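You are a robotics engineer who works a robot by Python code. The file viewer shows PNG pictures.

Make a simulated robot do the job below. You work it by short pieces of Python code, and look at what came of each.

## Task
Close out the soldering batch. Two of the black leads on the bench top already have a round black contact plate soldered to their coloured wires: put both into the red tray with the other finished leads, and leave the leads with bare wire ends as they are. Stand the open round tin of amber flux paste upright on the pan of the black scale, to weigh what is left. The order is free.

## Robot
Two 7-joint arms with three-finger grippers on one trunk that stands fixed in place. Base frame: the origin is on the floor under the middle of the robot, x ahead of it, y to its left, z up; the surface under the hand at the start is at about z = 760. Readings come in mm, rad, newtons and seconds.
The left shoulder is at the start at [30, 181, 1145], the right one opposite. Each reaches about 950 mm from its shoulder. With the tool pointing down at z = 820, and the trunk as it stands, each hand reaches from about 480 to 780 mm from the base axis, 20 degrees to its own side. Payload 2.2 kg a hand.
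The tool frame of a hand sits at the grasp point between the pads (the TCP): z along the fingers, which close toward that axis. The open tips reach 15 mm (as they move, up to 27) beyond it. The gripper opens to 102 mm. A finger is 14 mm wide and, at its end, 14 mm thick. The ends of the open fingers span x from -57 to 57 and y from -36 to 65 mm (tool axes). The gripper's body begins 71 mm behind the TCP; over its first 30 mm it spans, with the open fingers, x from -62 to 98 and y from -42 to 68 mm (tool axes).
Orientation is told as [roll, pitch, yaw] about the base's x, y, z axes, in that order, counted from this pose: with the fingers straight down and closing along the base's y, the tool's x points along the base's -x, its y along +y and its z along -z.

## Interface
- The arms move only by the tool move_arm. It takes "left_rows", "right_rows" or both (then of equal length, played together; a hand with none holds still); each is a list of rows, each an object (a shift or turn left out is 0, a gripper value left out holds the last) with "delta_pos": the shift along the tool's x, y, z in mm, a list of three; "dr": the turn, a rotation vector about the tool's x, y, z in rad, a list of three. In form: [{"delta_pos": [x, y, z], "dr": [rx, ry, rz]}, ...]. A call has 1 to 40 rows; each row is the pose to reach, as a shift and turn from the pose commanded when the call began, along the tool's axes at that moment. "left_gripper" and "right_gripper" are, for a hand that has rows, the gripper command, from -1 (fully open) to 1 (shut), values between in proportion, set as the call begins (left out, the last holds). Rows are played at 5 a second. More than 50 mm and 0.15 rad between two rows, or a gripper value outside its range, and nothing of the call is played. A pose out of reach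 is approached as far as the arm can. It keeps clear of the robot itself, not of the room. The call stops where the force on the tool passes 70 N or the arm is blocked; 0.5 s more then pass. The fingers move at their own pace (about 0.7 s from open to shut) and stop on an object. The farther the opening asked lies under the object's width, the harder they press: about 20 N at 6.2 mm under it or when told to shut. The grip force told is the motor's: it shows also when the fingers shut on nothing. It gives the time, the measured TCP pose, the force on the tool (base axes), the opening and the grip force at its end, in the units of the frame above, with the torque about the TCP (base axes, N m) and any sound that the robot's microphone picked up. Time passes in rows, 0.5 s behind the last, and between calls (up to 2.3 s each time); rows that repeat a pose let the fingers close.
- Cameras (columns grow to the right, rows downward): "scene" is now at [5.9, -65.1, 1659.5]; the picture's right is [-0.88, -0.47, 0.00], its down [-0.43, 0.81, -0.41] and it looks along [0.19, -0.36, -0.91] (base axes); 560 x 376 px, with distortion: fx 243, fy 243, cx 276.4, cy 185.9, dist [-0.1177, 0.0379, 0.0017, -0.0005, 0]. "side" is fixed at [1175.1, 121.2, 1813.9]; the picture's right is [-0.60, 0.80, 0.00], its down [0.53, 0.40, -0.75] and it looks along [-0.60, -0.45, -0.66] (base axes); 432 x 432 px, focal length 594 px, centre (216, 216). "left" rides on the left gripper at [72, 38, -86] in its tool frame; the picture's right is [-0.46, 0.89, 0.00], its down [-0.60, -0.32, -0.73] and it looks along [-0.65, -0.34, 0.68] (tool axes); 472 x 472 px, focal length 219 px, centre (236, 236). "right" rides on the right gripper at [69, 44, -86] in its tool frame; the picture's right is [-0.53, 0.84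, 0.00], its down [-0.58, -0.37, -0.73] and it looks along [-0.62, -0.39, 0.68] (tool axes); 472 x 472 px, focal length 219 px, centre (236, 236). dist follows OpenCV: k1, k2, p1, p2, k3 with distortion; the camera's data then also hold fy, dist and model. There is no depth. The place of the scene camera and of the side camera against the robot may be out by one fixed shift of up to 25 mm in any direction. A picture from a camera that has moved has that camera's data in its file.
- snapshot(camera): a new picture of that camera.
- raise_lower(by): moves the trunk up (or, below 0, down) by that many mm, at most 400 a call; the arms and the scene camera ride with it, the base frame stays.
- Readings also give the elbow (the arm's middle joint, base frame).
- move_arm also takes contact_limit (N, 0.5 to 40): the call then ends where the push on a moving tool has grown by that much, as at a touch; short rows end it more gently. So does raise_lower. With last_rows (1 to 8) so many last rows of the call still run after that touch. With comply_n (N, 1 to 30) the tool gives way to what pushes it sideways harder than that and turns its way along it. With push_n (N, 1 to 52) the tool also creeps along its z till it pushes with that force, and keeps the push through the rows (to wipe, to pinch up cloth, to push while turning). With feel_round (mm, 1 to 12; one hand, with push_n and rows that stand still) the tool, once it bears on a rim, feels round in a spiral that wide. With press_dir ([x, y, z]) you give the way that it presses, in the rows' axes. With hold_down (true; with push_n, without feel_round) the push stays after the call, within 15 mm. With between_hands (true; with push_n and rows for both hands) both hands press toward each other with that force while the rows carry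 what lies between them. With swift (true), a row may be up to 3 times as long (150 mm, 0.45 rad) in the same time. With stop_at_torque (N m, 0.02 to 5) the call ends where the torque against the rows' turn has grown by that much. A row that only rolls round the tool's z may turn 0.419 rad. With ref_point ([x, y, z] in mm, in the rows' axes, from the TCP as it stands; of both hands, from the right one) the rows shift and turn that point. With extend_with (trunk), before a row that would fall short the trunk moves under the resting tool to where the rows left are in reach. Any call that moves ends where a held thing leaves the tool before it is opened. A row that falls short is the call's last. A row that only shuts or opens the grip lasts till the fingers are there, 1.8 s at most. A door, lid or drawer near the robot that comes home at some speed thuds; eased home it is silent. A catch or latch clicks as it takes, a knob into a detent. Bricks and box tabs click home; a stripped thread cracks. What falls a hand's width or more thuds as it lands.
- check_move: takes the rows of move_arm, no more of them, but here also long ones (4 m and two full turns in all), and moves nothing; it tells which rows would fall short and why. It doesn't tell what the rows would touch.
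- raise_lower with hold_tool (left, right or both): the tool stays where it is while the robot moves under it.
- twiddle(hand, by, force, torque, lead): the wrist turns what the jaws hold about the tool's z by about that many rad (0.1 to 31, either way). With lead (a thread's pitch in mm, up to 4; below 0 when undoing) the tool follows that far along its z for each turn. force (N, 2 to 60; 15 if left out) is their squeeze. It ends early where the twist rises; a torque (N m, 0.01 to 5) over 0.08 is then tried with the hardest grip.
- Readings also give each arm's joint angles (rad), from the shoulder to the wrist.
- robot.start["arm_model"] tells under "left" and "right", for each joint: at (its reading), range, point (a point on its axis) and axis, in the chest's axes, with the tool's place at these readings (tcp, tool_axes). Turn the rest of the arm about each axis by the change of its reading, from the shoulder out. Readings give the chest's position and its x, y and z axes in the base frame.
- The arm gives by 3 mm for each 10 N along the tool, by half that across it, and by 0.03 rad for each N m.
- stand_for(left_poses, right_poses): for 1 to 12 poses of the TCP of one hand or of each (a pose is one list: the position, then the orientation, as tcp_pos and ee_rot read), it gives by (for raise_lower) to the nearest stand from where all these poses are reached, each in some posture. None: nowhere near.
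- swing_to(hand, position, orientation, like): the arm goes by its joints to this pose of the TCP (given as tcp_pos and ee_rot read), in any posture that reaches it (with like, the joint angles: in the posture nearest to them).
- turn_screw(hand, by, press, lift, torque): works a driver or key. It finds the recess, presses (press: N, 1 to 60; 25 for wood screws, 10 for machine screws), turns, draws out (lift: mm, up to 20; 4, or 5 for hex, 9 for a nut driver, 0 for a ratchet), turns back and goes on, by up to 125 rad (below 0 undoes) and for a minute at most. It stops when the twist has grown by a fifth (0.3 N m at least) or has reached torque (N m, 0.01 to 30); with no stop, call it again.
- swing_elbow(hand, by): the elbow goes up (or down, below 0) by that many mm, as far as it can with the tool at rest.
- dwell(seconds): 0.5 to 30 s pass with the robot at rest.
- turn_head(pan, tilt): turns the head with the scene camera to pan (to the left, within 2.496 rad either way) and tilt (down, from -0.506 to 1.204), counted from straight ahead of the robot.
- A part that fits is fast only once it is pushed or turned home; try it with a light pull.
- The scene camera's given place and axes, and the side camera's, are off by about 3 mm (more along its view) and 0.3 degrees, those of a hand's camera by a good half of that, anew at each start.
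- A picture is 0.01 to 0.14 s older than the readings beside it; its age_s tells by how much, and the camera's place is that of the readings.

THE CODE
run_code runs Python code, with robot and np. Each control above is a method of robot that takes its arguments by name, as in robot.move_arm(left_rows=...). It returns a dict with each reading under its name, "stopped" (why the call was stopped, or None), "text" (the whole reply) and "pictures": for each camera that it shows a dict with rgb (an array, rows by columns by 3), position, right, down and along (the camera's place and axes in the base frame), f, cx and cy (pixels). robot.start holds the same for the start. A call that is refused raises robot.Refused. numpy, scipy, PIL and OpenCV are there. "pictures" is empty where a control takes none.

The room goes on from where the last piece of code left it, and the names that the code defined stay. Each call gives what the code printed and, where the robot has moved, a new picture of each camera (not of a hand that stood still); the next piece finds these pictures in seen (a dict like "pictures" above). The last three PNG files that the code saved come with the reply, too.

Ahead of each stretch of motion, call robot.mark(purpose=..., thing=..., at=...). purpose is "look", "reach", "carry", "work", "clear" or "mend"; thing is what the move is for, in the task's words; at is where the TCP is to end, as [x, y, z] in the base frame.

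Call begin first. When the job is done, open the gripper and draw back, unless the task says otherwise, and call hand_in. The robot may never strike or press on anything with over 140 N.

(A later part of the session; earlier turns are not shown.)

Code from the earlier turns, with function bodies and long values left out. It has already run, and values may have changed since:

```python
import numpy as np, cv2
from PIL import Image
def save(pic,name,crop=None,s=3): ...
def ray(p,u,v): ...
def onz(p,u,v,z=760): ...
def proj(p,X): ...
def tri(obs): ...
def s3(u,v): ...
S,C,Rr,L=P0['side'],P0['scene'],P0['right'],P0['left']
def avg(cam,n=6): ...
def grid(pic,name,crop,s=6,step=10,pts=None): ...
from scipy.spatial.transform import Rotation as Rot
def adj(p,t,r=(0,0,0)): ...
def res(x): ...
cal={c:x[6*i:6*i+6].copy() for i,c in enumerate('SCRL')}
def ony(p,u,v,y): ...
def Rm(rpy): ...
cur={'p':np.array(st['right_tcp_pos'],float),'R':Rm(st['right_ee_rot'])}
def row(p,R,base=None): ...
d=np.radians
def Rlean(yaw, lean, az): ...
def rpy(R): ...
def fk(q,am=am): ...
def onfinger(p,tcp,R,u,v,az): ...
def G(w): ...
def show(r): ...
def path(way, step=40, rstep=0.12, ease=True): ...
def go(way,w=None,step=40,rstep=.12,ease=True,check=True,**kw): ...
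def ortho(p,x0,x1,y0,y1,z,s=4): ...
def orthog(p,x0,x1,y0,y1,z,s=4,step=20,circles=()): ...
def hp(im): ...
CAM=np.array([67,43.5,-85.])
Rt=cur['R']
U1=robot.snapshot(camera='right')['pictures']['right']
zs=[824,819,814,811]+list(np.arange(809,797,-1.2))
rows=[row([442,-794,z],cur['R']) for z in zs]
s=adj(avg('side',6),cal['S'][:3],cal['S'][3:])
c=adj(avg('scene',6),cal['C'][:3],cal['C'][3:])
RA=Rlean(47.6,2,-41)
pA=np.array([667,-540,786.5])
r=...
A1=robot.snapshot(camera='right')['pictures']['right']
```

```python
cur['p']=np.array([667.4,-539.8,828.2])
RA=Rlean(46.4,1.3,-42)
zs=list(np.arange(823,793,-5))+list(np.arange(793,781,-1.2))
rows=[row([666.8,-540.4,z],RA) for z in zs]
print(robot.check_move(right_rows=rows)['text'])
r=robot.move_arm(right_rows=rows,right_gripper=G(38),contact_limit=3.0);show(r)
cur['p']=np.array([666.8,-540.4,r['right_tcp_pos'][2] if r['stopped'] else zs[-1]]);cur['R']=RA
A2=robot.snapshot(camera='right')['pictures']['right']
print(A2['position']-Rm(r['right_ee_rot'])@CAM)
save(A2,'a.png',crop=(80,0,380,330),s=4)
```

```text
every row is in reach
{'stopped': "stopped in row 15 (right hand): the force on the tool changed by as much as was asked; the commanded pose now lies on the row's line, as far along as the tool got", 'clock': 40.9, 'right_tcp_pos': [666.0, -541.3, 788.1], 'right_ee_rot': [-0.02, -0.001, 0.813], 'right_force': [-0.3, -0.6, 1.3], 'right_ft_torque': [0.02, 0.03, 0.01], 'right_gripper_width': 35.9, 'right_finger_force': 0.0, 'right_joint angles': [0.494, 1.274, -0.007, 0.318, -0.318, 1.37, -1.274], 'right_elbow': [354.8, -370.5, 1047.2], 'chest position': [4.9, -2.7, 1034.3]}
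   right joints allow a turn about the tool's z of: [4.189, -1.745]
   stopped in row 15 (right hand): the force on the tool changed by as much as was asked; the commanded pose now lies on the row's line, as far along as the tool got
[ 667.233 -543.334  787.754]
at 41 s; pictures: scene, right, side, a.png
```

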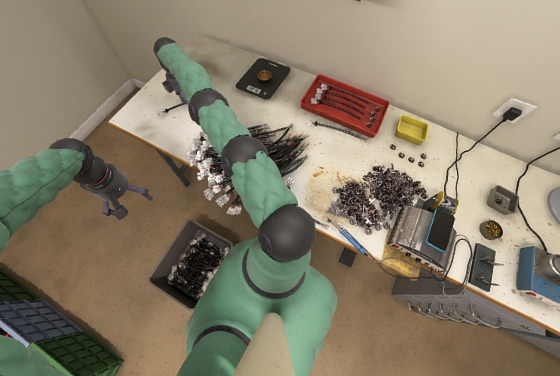

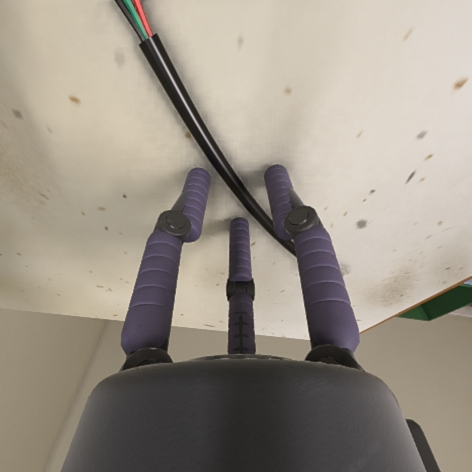

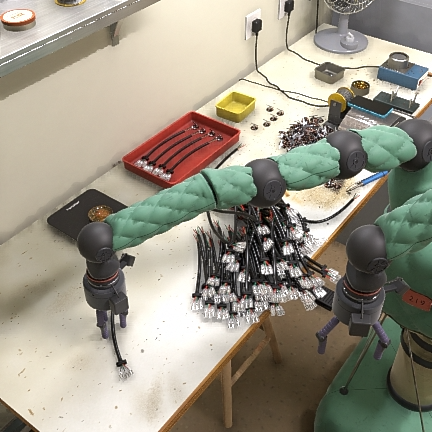

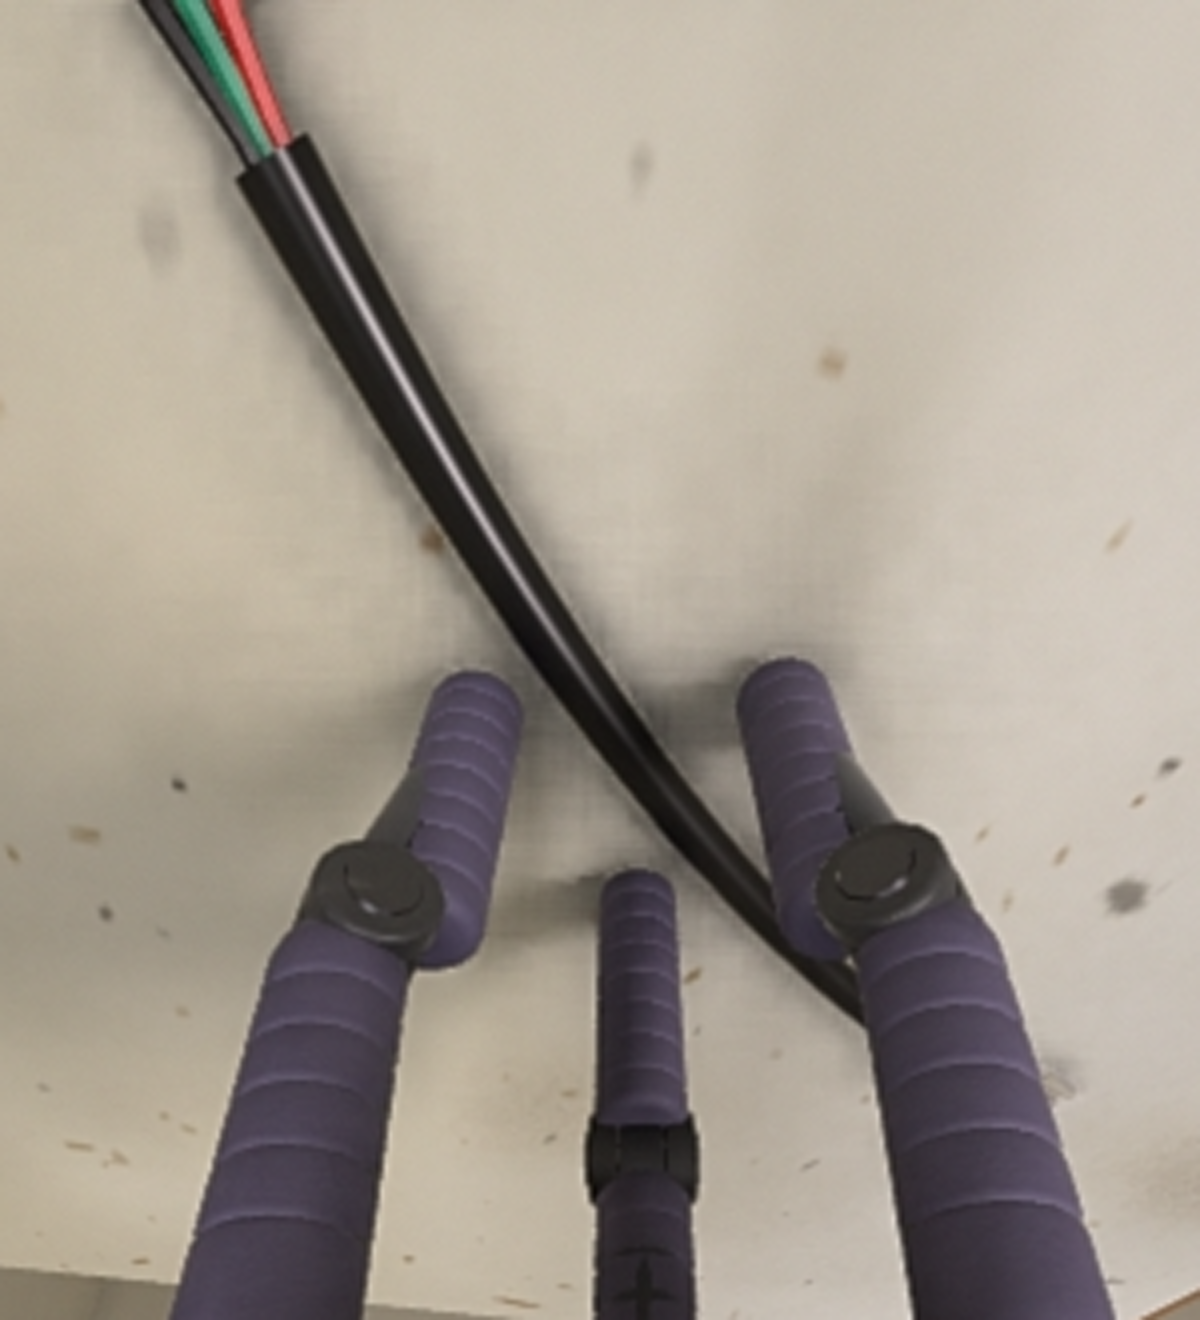

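```python
cur['p']=np.array([666.6,-541.2,787.9])
p=cur['p']+[0,0,-0.4]
r=robot.move_arm(right_rows=[row(p,cur['R'])],right_gripper=1);show(r);cur['p']=p
A3=robot.snapshot(camera='right')['pictures']['right']
s=adj(avg('side',4),cal['S'][:3],cal['S'][3:]);c=adj(avg('scene',4),cal['C'][:3],cal['C'][3:])
save(A3,'a.png',crop=(80,0,380,330),s=4)
Image.fromarray(np.hstack([orthog(q,540,780,-650,-400,763.5,s=3) for q in(A3,s)])).save('b.png')
Image.fromarray(np.vstack([orthog(q,-100,270,-900,-700,768,s=3) for q in(s,c)])).save('c.png')
```

```text
{'stopped': None, 'clock': 42.0, 'right_tcp_pos': [665.8, -541.2, 787.8], 'right_ee_rot': [-0.018, -0.001, 0.813], 'right_force': [-0.3, -0.2, 1.3], 'right_ft_torque': [0.02, 0.01, 0.0], 'right_gripper_width': 12.2, 'right_finger_force': 19.3, 'right_joint angles': [0.494, 1.283, -0.016, 0.314, -0.318, 1.375, -1.276], 'right_elbow': [357.3, -370.7, 1043.8], 'chest position': [4.8, -2.7, 1034.4]}
   right joints allow a turn about the tool's z of: [4.189, -1.745]
at 42 s; pictures: scene, right, side, a.png, b.png, c.png
```

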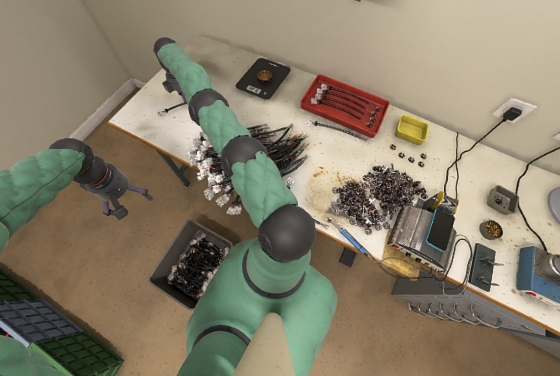

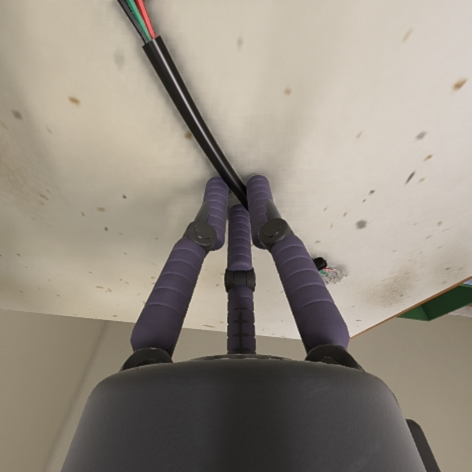

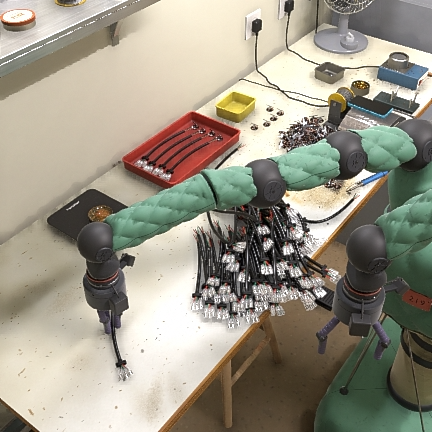

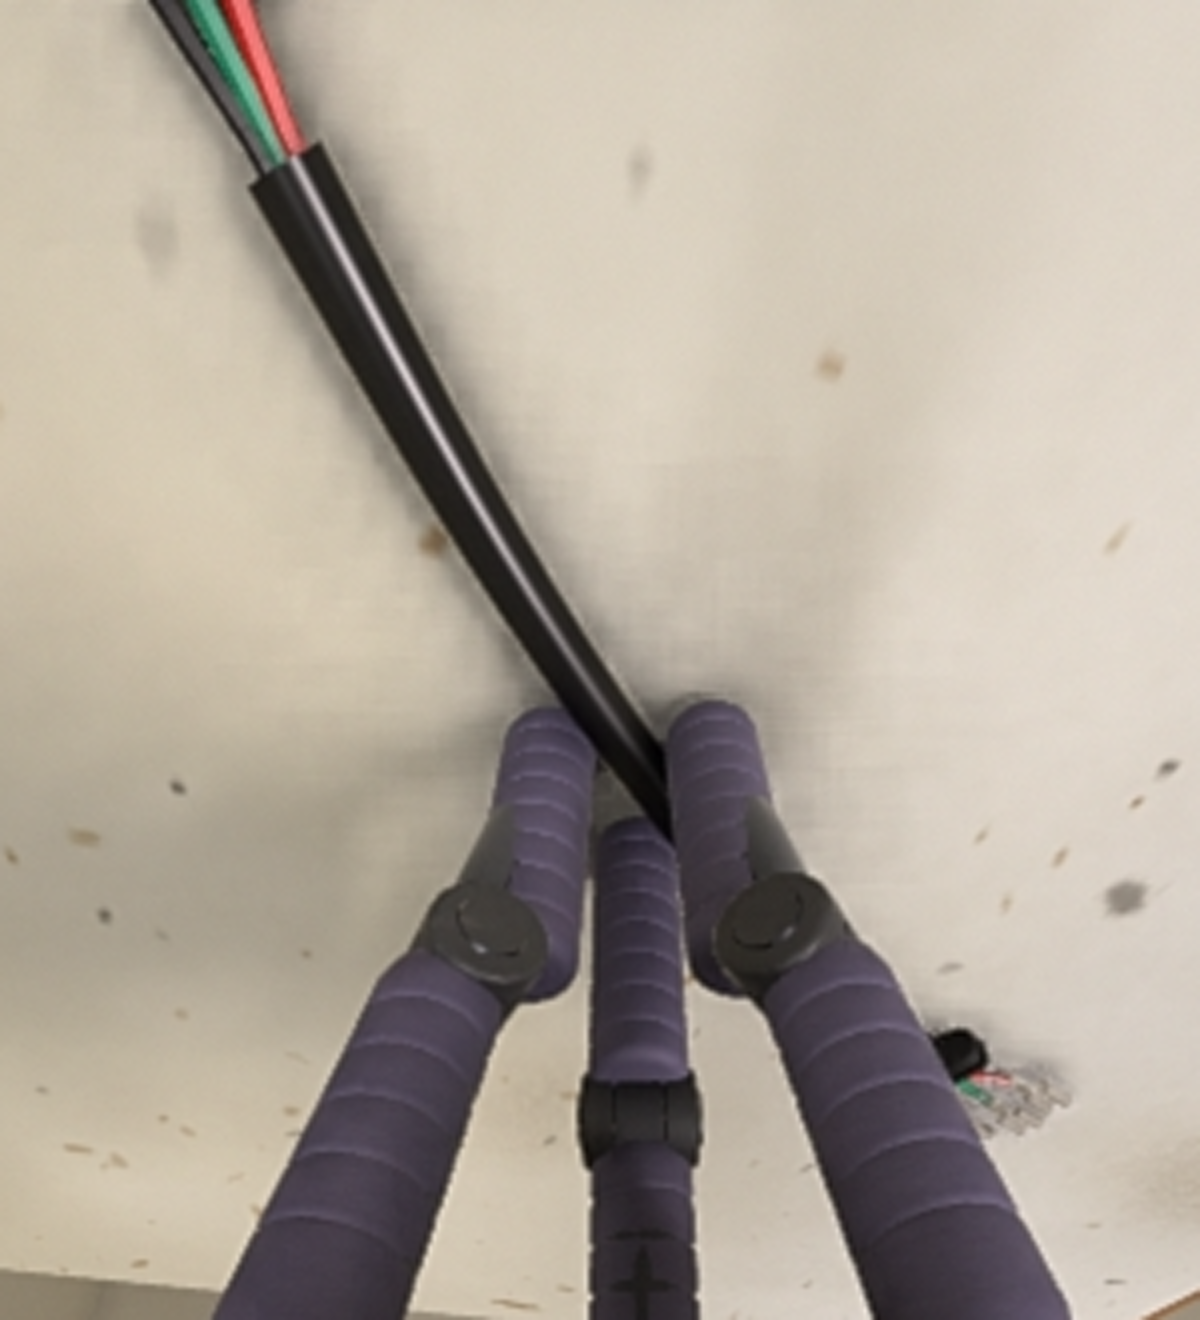

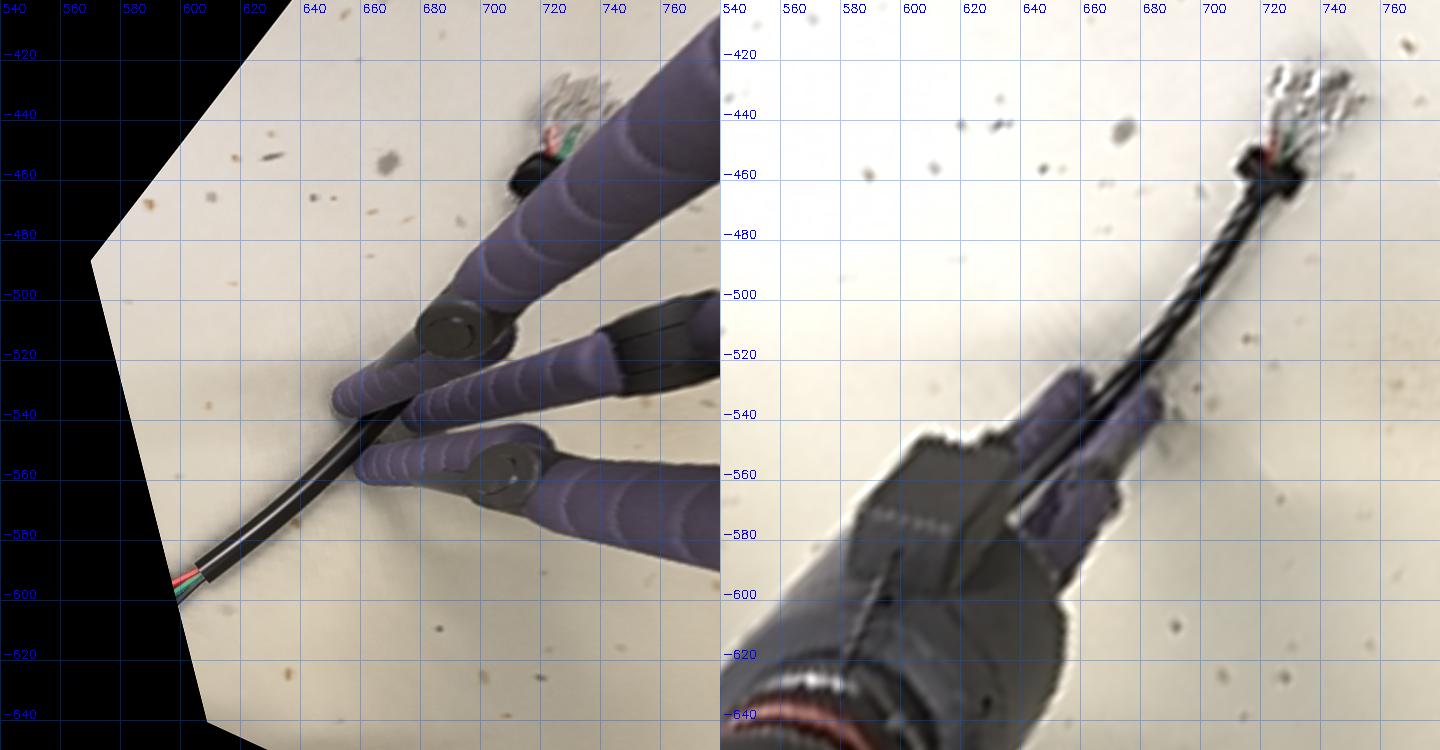

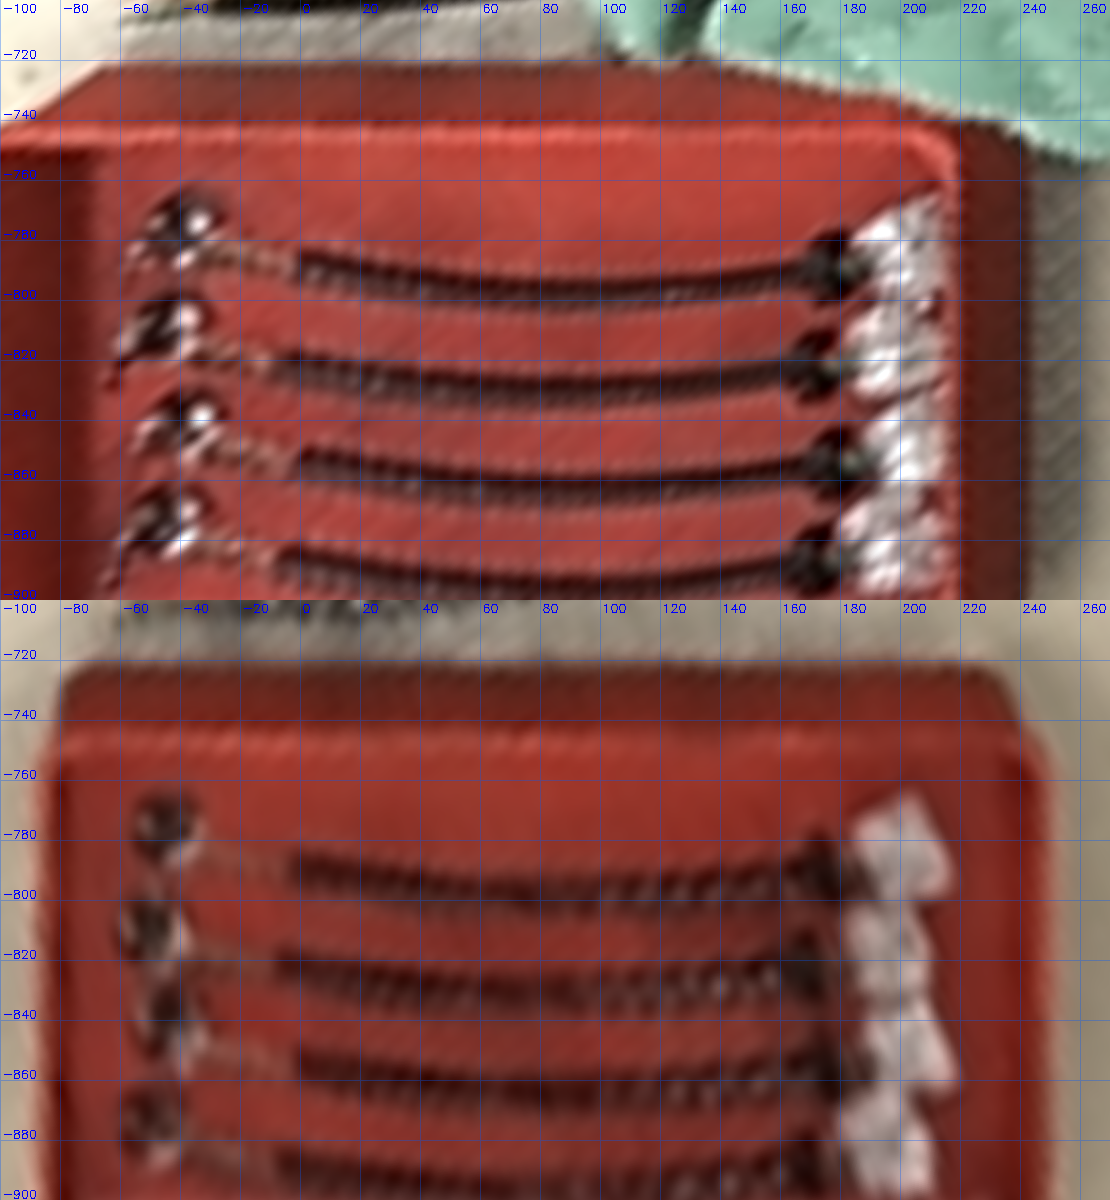

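```python
cur['p']=np.array([666.2,-541.2,787.5])
def turned(a): return Rot.from_euler('z',d(a)).as_matrix()@RA
RB=turned(-48.6)
robot.mark(purpose='carry',thing='second finished lead to the red tray',at=[74,-772,792])
r=go([([658,-541,830],RA),([570,-615,872],turned(-10)),([360,-710,878],turned(-30)),([130,-765,865],turned(-47)),([74,-772,830],RB)],step=38)
h=robot.snapshot(camera='right')['pictures']['right'];s=adj(avg('side',3),cal['S'][:3],cal['S'][3:])
print(h['position']-Rm(r['right_ee_rot'])@CAM)
Image.fromarray(np.vstack([orthog(h,-100,270,-860,-690,806,s=3),orthog(s,-100,270,-860,-690,806,s=3)])).save('a.png')
grid(s,'b.png',(100,70,290,210),s=6)
Image.fromarray(np.vstack([orthog(h,-100,270,-860,-690,768,s=3),orthog(h,-100,270,-860,-690,795,s=3)])).save('c.png')
```

```text
{'stopped': None, 'clock': 47.4, 'right_tcp_pos': [73.5, -770.5, 830.9], 'right_ee_rot': [-0.023, 0.002, -0.037], 'right_force': [-0.7, 0.1, -1.5], 'right_ft_torque': [0.02, -0.02, -0.01], 'right_gripper_width': 12.2, 'right_finger_force': 19.5, 'right_joint angles': [1.492, 0.241, 0.494, 1.15, -0.04, 0.883, -1.435], 'right_elbow': [46.6, -466.8, 1246.2], 'chest position': [2.6, -2.0, 1035.6]}
   right joints allow a turn about the tool's z of: [4.363, -1.571]
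[  74.005 -771.484  830.689]
at 47 s; pictures: scene, right, side, a.png, b.png, c.png
```

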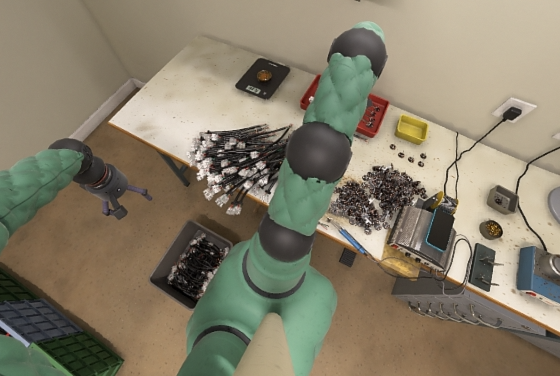

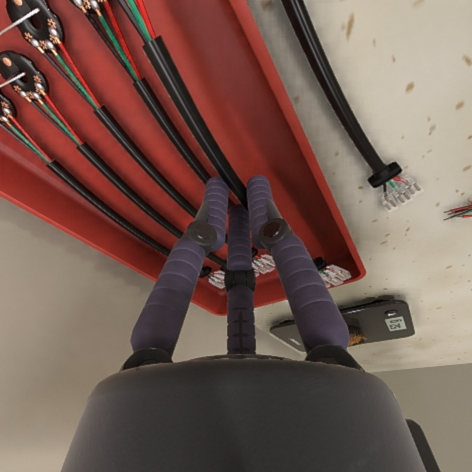

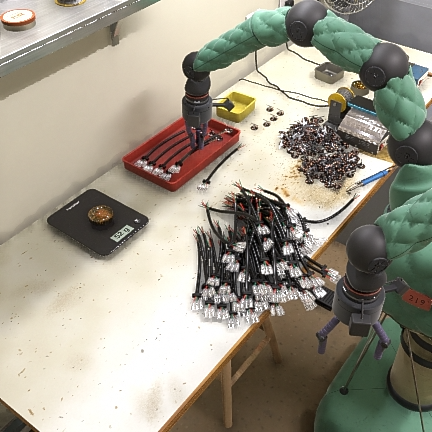

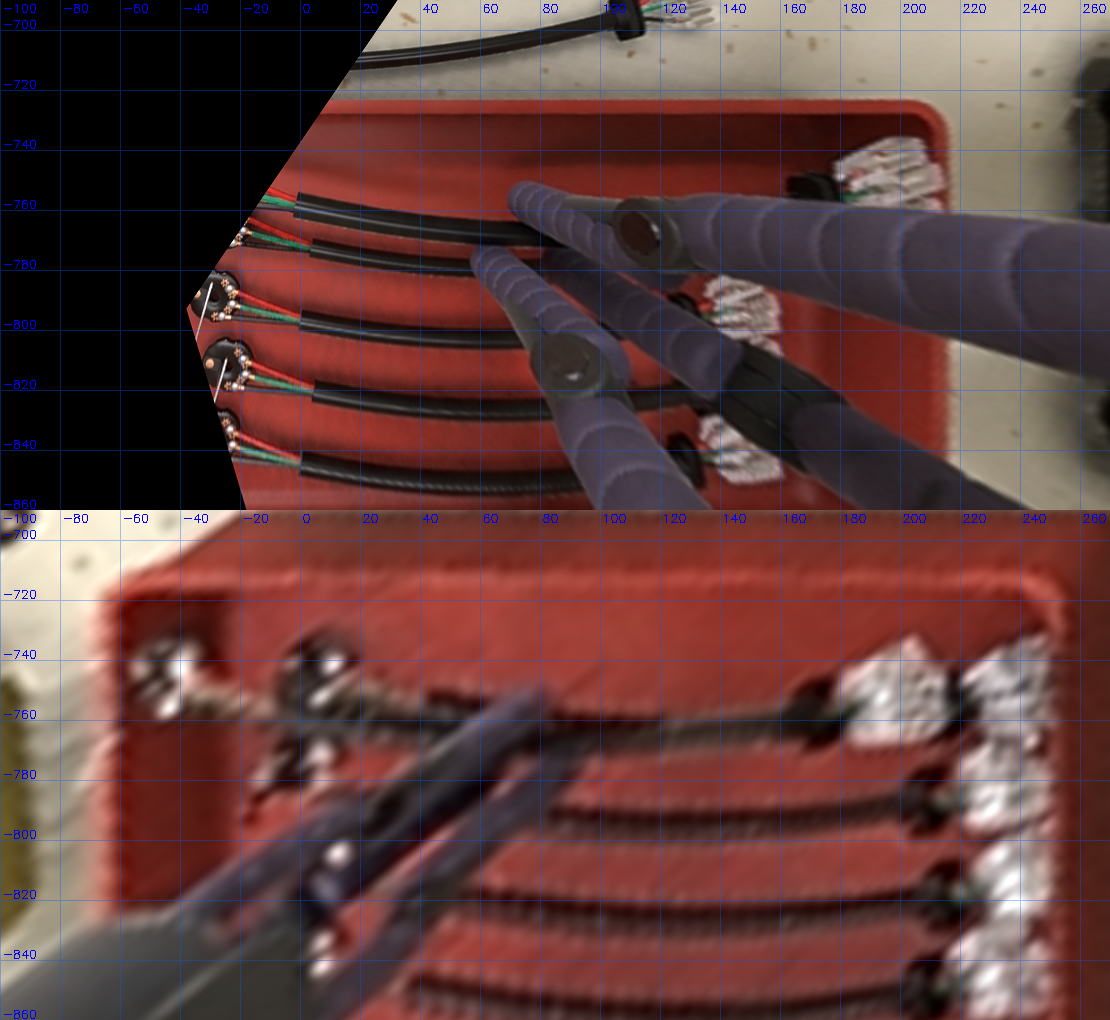

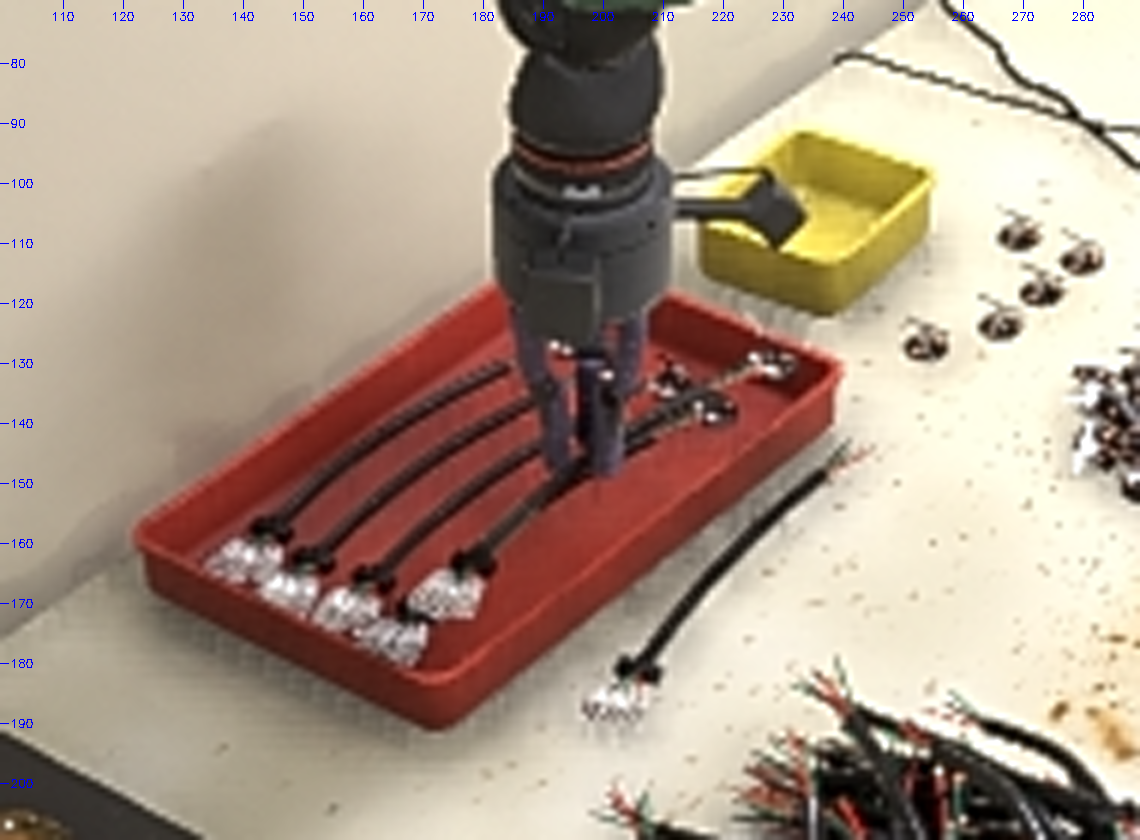

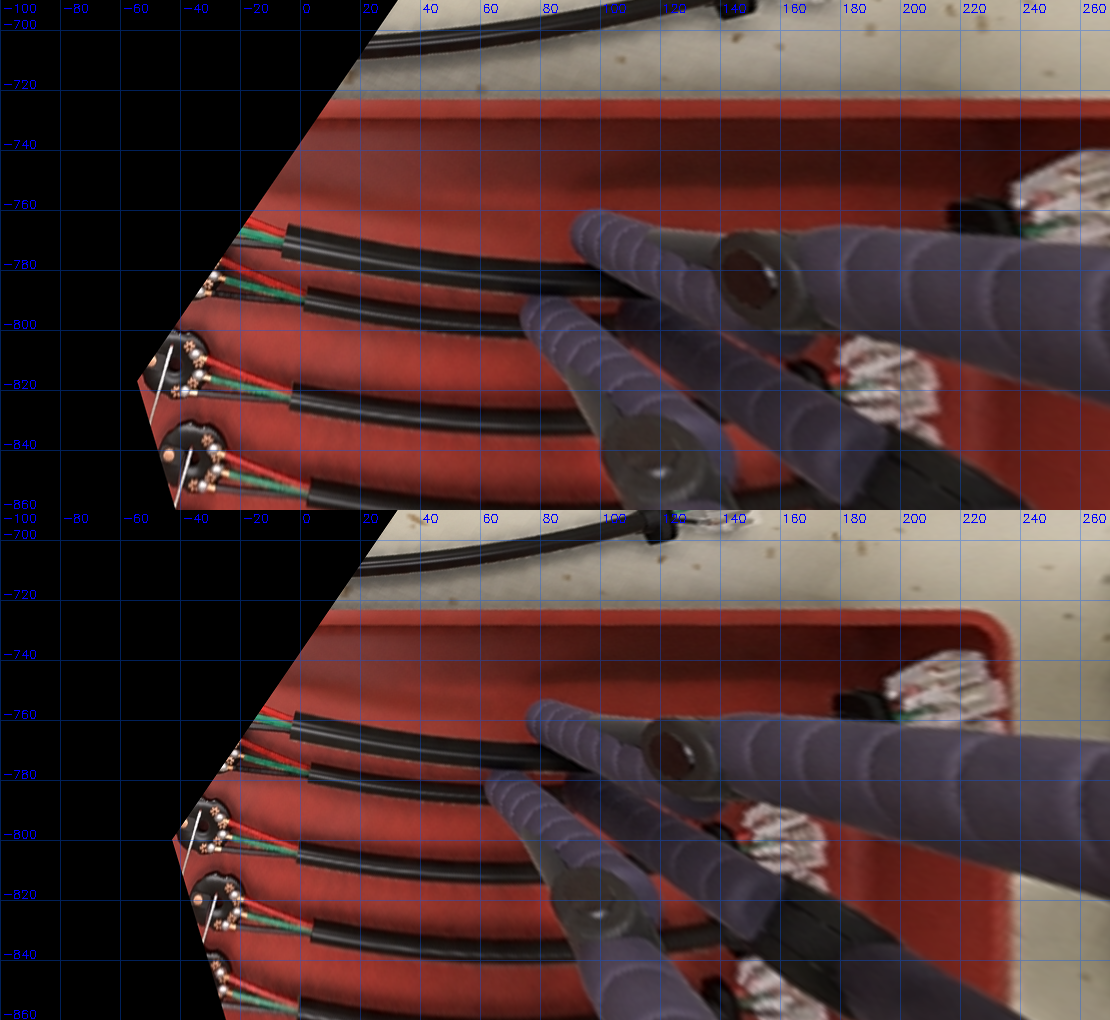

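```python
cur['p']=np.array([73.8,-771.2,830.6])
zs=list(np.arange(825.5,799,-5))+list(np.arange(797.5,786,-1.2))
rows=[row([74,-772,z],cur['R']) for z in zs]
r=robot.move_arm(right_rows=rows,contact_limit=2.5);show(r)
cur['p']=np.array([74,-772,r['right_tcp_pos'][2] if r['stopped'] else zs[-1]])
if r['right_tcp_pos'][2]<797:
    robot.mark(purpose='clear',thing='second finished lead in the red tray',at=[50,-650,960])
    r=robot.move_arm(right_rows=[row(cur['p']+[0,0,1],cur['R'])],right_gripper=G(30));show(r)
    cur['p']=cur['p']+[0,0,1]
s=adj(avg('side',3),cal['S'][:3],cal['S'][3:])
grid(s,'b.png',(100,70,290,210),s=6)
```

```text
{'stopped': "stopped in row 15 (right hand): the force on the tool changed by as much as was asked; the commanded pose now lies on the row's line, as far along as the tool got", 'clock': 50.9, 'right_tcp_pos': [75.1, -772.0, 792.2], 'right_ee_rot': [-0.023, 0.001, -0.037], 'right_force': [-0.7, -0.5, 1.4], 'right_ft_torque': [0.01, -0.04, -0.02], 'right_gripper_width': 12.2, 'right_finger_force': 20.3, 'right_joint angles': [1.491, 0.302, 0.515, 1.129, -0.042, 0.822, -1.431], 'right_elbow': [48.2, -482.9, 1226.5], 'chest position': [2.6, -2.0, 1035.5]}
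   right joints allow a turn about the tool's z of: [4.363, -1.571]
   stopped in row 15 (right hand): the force on the tool changed by as much as was asked; the commanded pose now lies on the row's line, as far along as the tool got
{'stopped': None, 'clock': 51.8, 'right_tcp_pos': [75.4, -772.4, 792.3], 'right_ee_rot': [-0.022, 0.002, -0.036], 'right_force': [-0.2, -0.7, -0.7], 'right_ft_torque': [0.02, 0.02, 0.02], 'right_gripper_width': 28.5, 'right_finger_force': 0.0, 'right_joint angles': [1.492, 0.302, 0.511, 1.129, -0.042, 0.827, -1.431], 'right_elbow': [48.3, -480.3, 1224.0], 'chest position': [2.6, -2.0, 1035.6]}
   right joints allow a turn about the tool's z of: [4.363, -1.571]
at 52 s; pictures: scene, right, side, b.png
```

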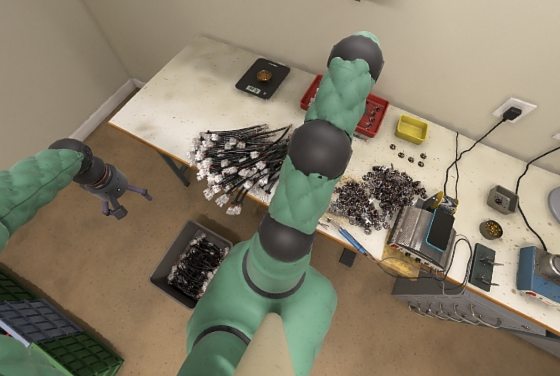

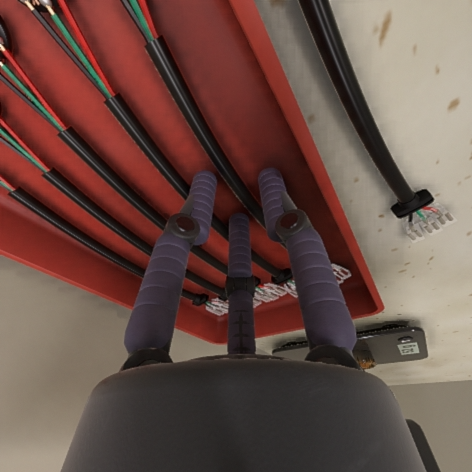

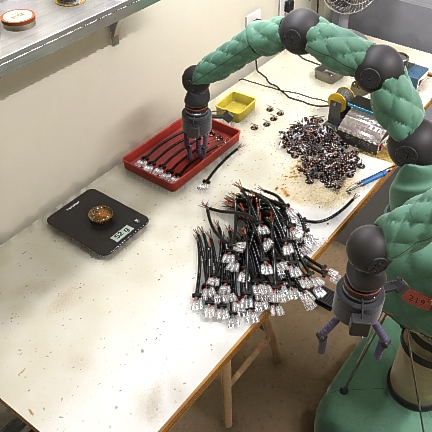

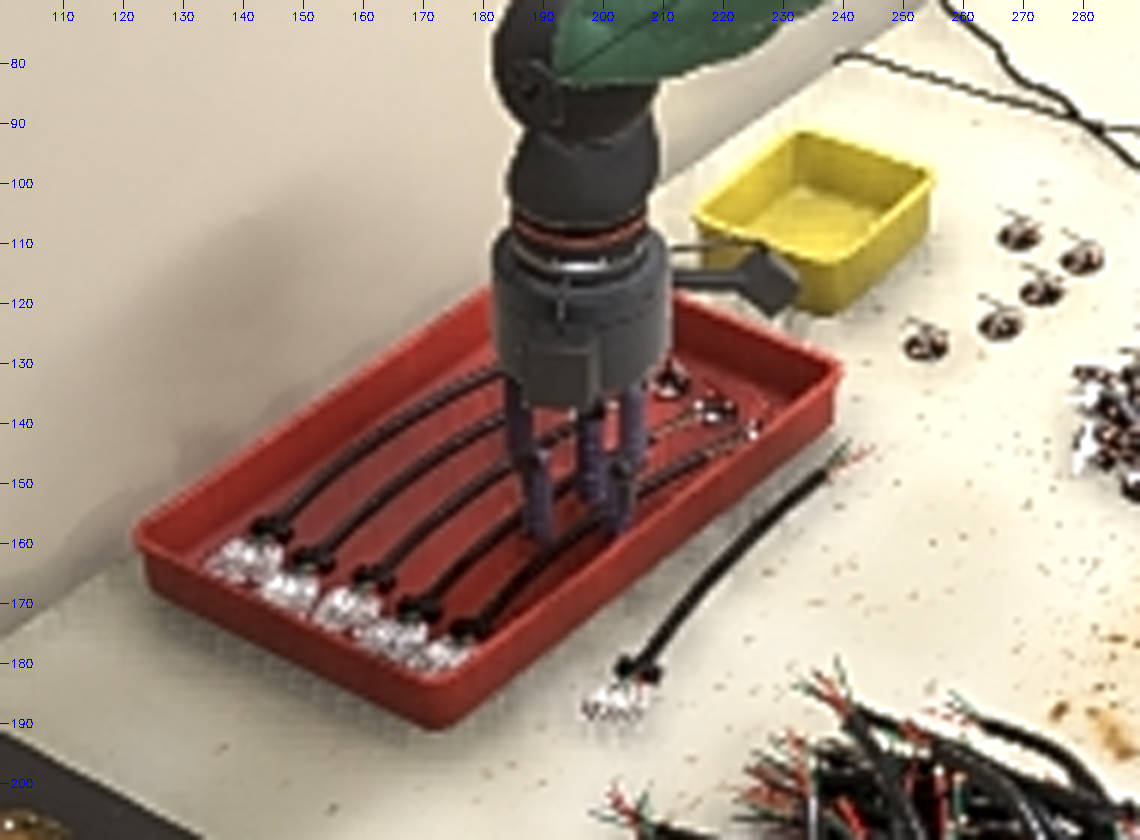

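```python
robot.mark(purpose='clear',thing='second finished lead in the red tray',at=[30,-640,960])
r=go([([73,-769,848],cur['R'])],step=30,ease=False)
r=go([([55,-715,905],cur['R']),([30,-640,960],Rm([0,0,0]))],w=102,step=42)
h=robot.snapshot(camera='right')['pictures']['right'];s=avg('side',4)
save(h,'a.png',s=3);save(s,'b.png',s=3)
df=np.abs(s['rgb'].astype(int)-S['rgb'].astype(int)).clip(0,85).astype(np.uint8)*3
save(df,'c.png',s=2)
```

```text
{'stopped': None, 'clock': 52.8, 'right_tcp_pos': [74.5, -769.4, 847.8], 'right_ee_rot': [-0.023, 0.004, -0.036], 'right_force': [-0.8, 0.3, 1.3], 'right_ft_torque': [-0.02, 0.0, -0.03], 'right_gripper_width': 28.5, 'right_finger_force': 0.1, 'right_joint angles': [1.489, 0.22, 0.48, 1.161, -0.042, 0.908, -1.431], 'right_elbow': [44.7, -464.7, 1253.1], 'chest position': [2.6, -2.0, 1035.5]}
   right joints allow a turn about the tool's z of: [4.363, -1.571]
{'stopped': None, 'clock': 54.5, 'right_tcp_pos': [30.9, -639.1, 960.5], 'right_ee_rot': [-0.002, 0.004, -0.001], 'right_force': [-0.1, -0.4, 0.1], 'right_ft_torque': [0.0, 0.02, 0.0], 'right_gripper_width': 99.6, 'right_finger_force': 0.0, 'right_joint angles': [1.571, -0.278, 0.527, 1.58, -0.002, 0.962, -1.569], 'right_elbow': [29.3, -333.9, 1351.8], 'chest position': [1.8, -1.0, 1035.7]}
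   right joints allow a turn about the tool's z of: [4.538, -1.396]
at 55 s; pictures: scene, right, side, a.png, b.png, c.png
```

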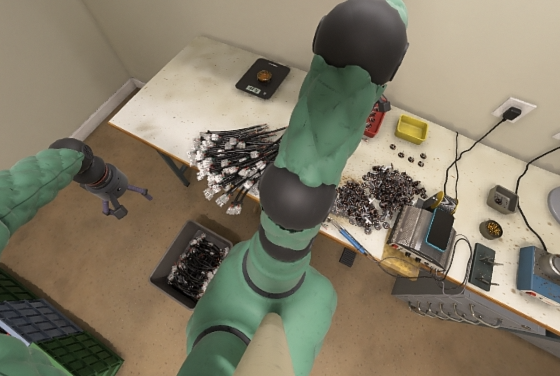

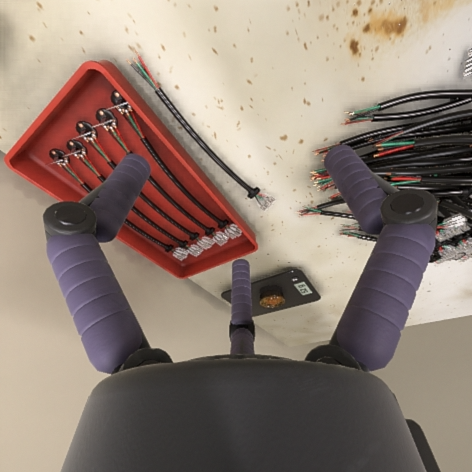

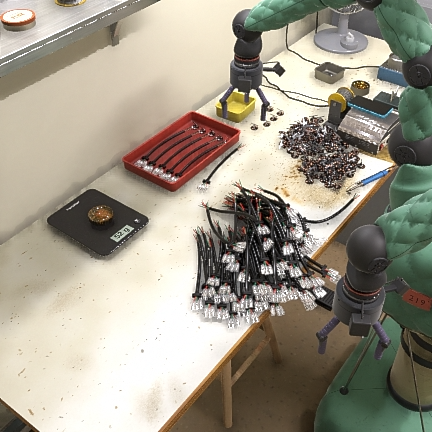

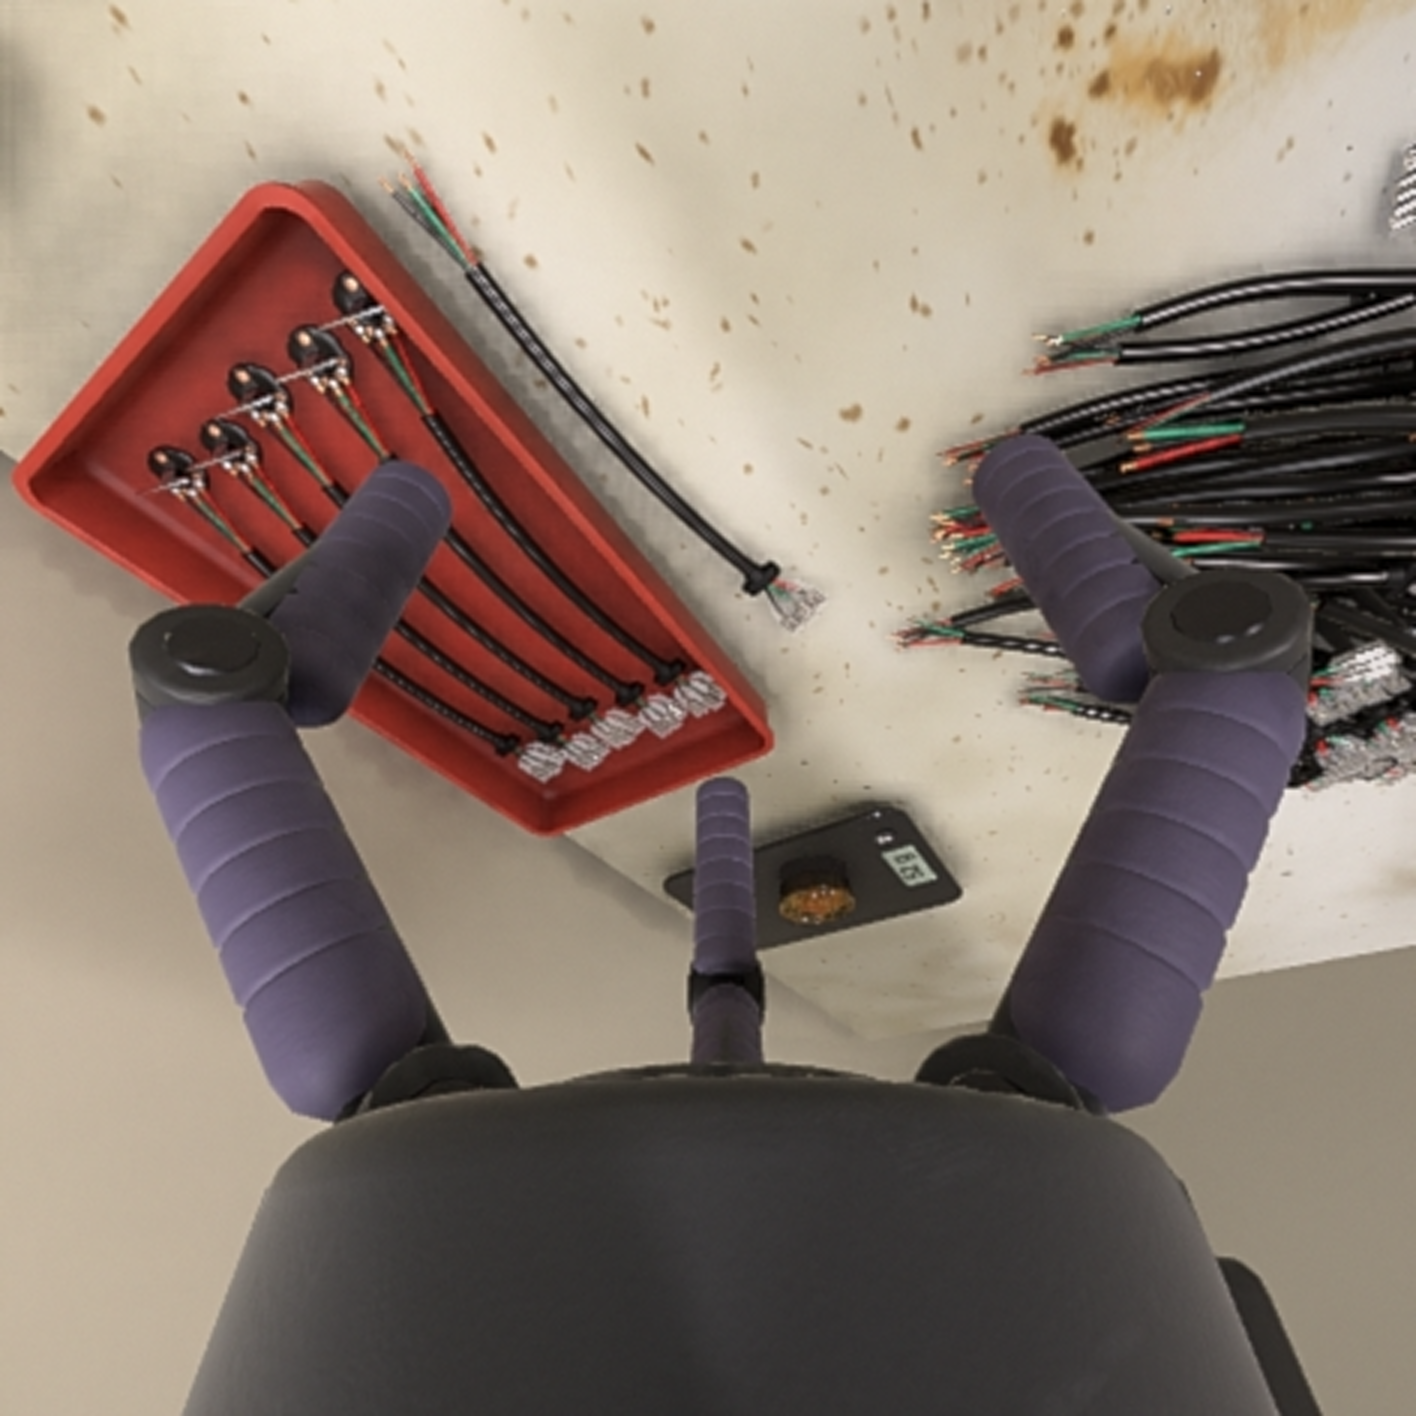

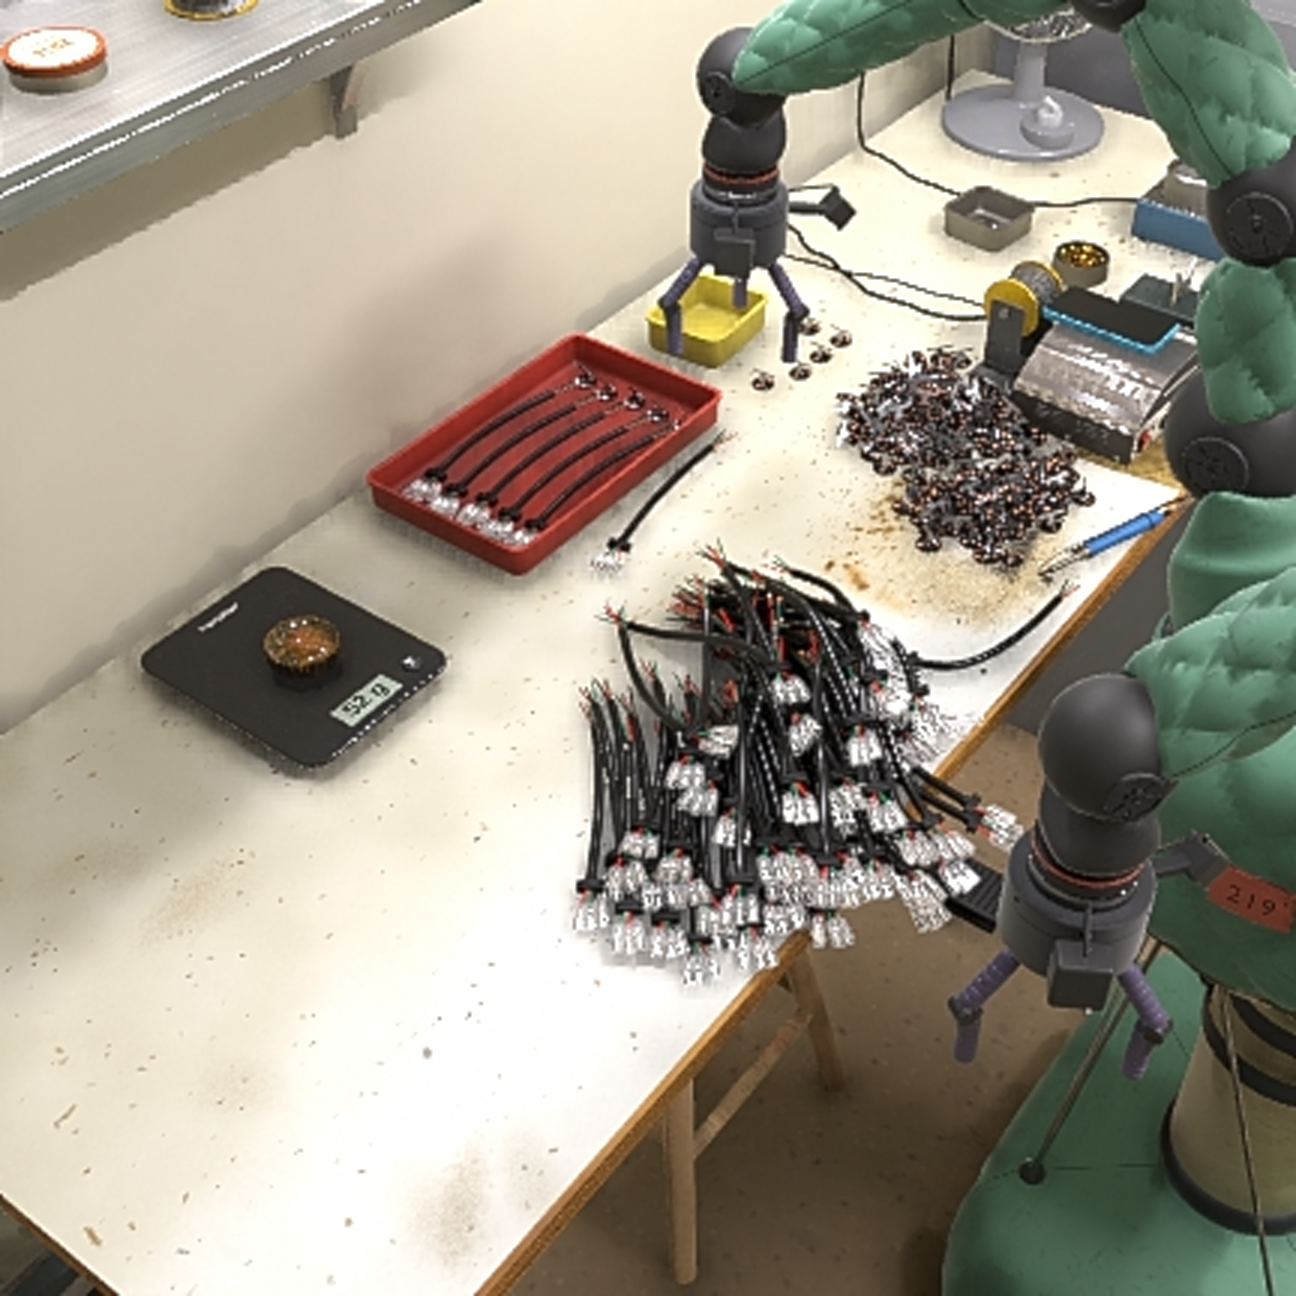

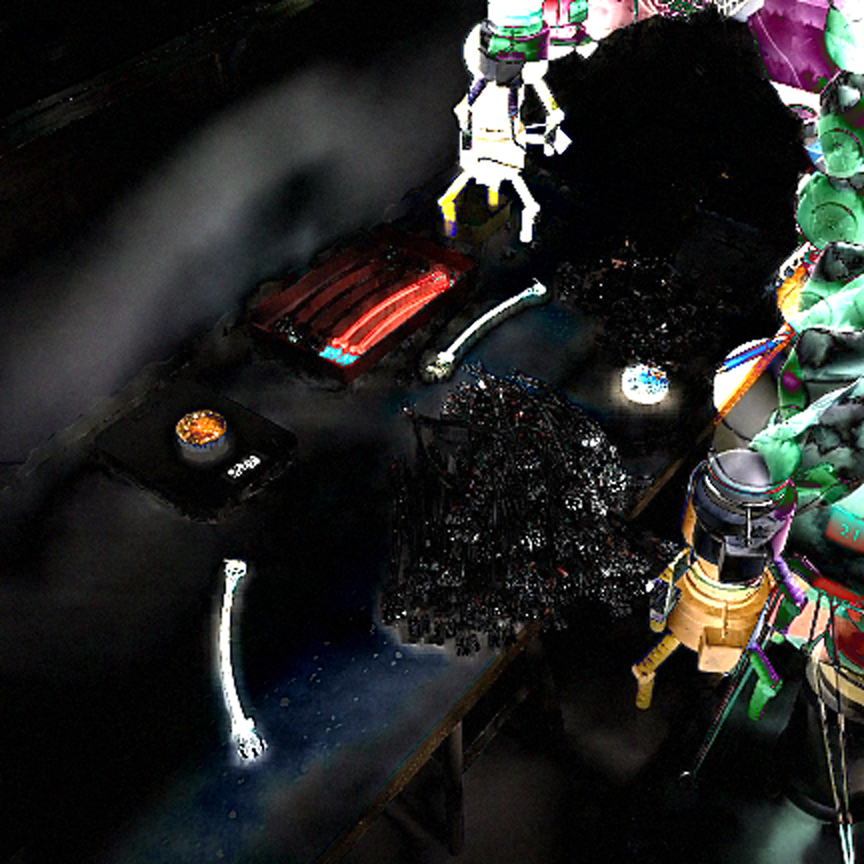

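Request:
hand_in()

```text
Handed in.
```

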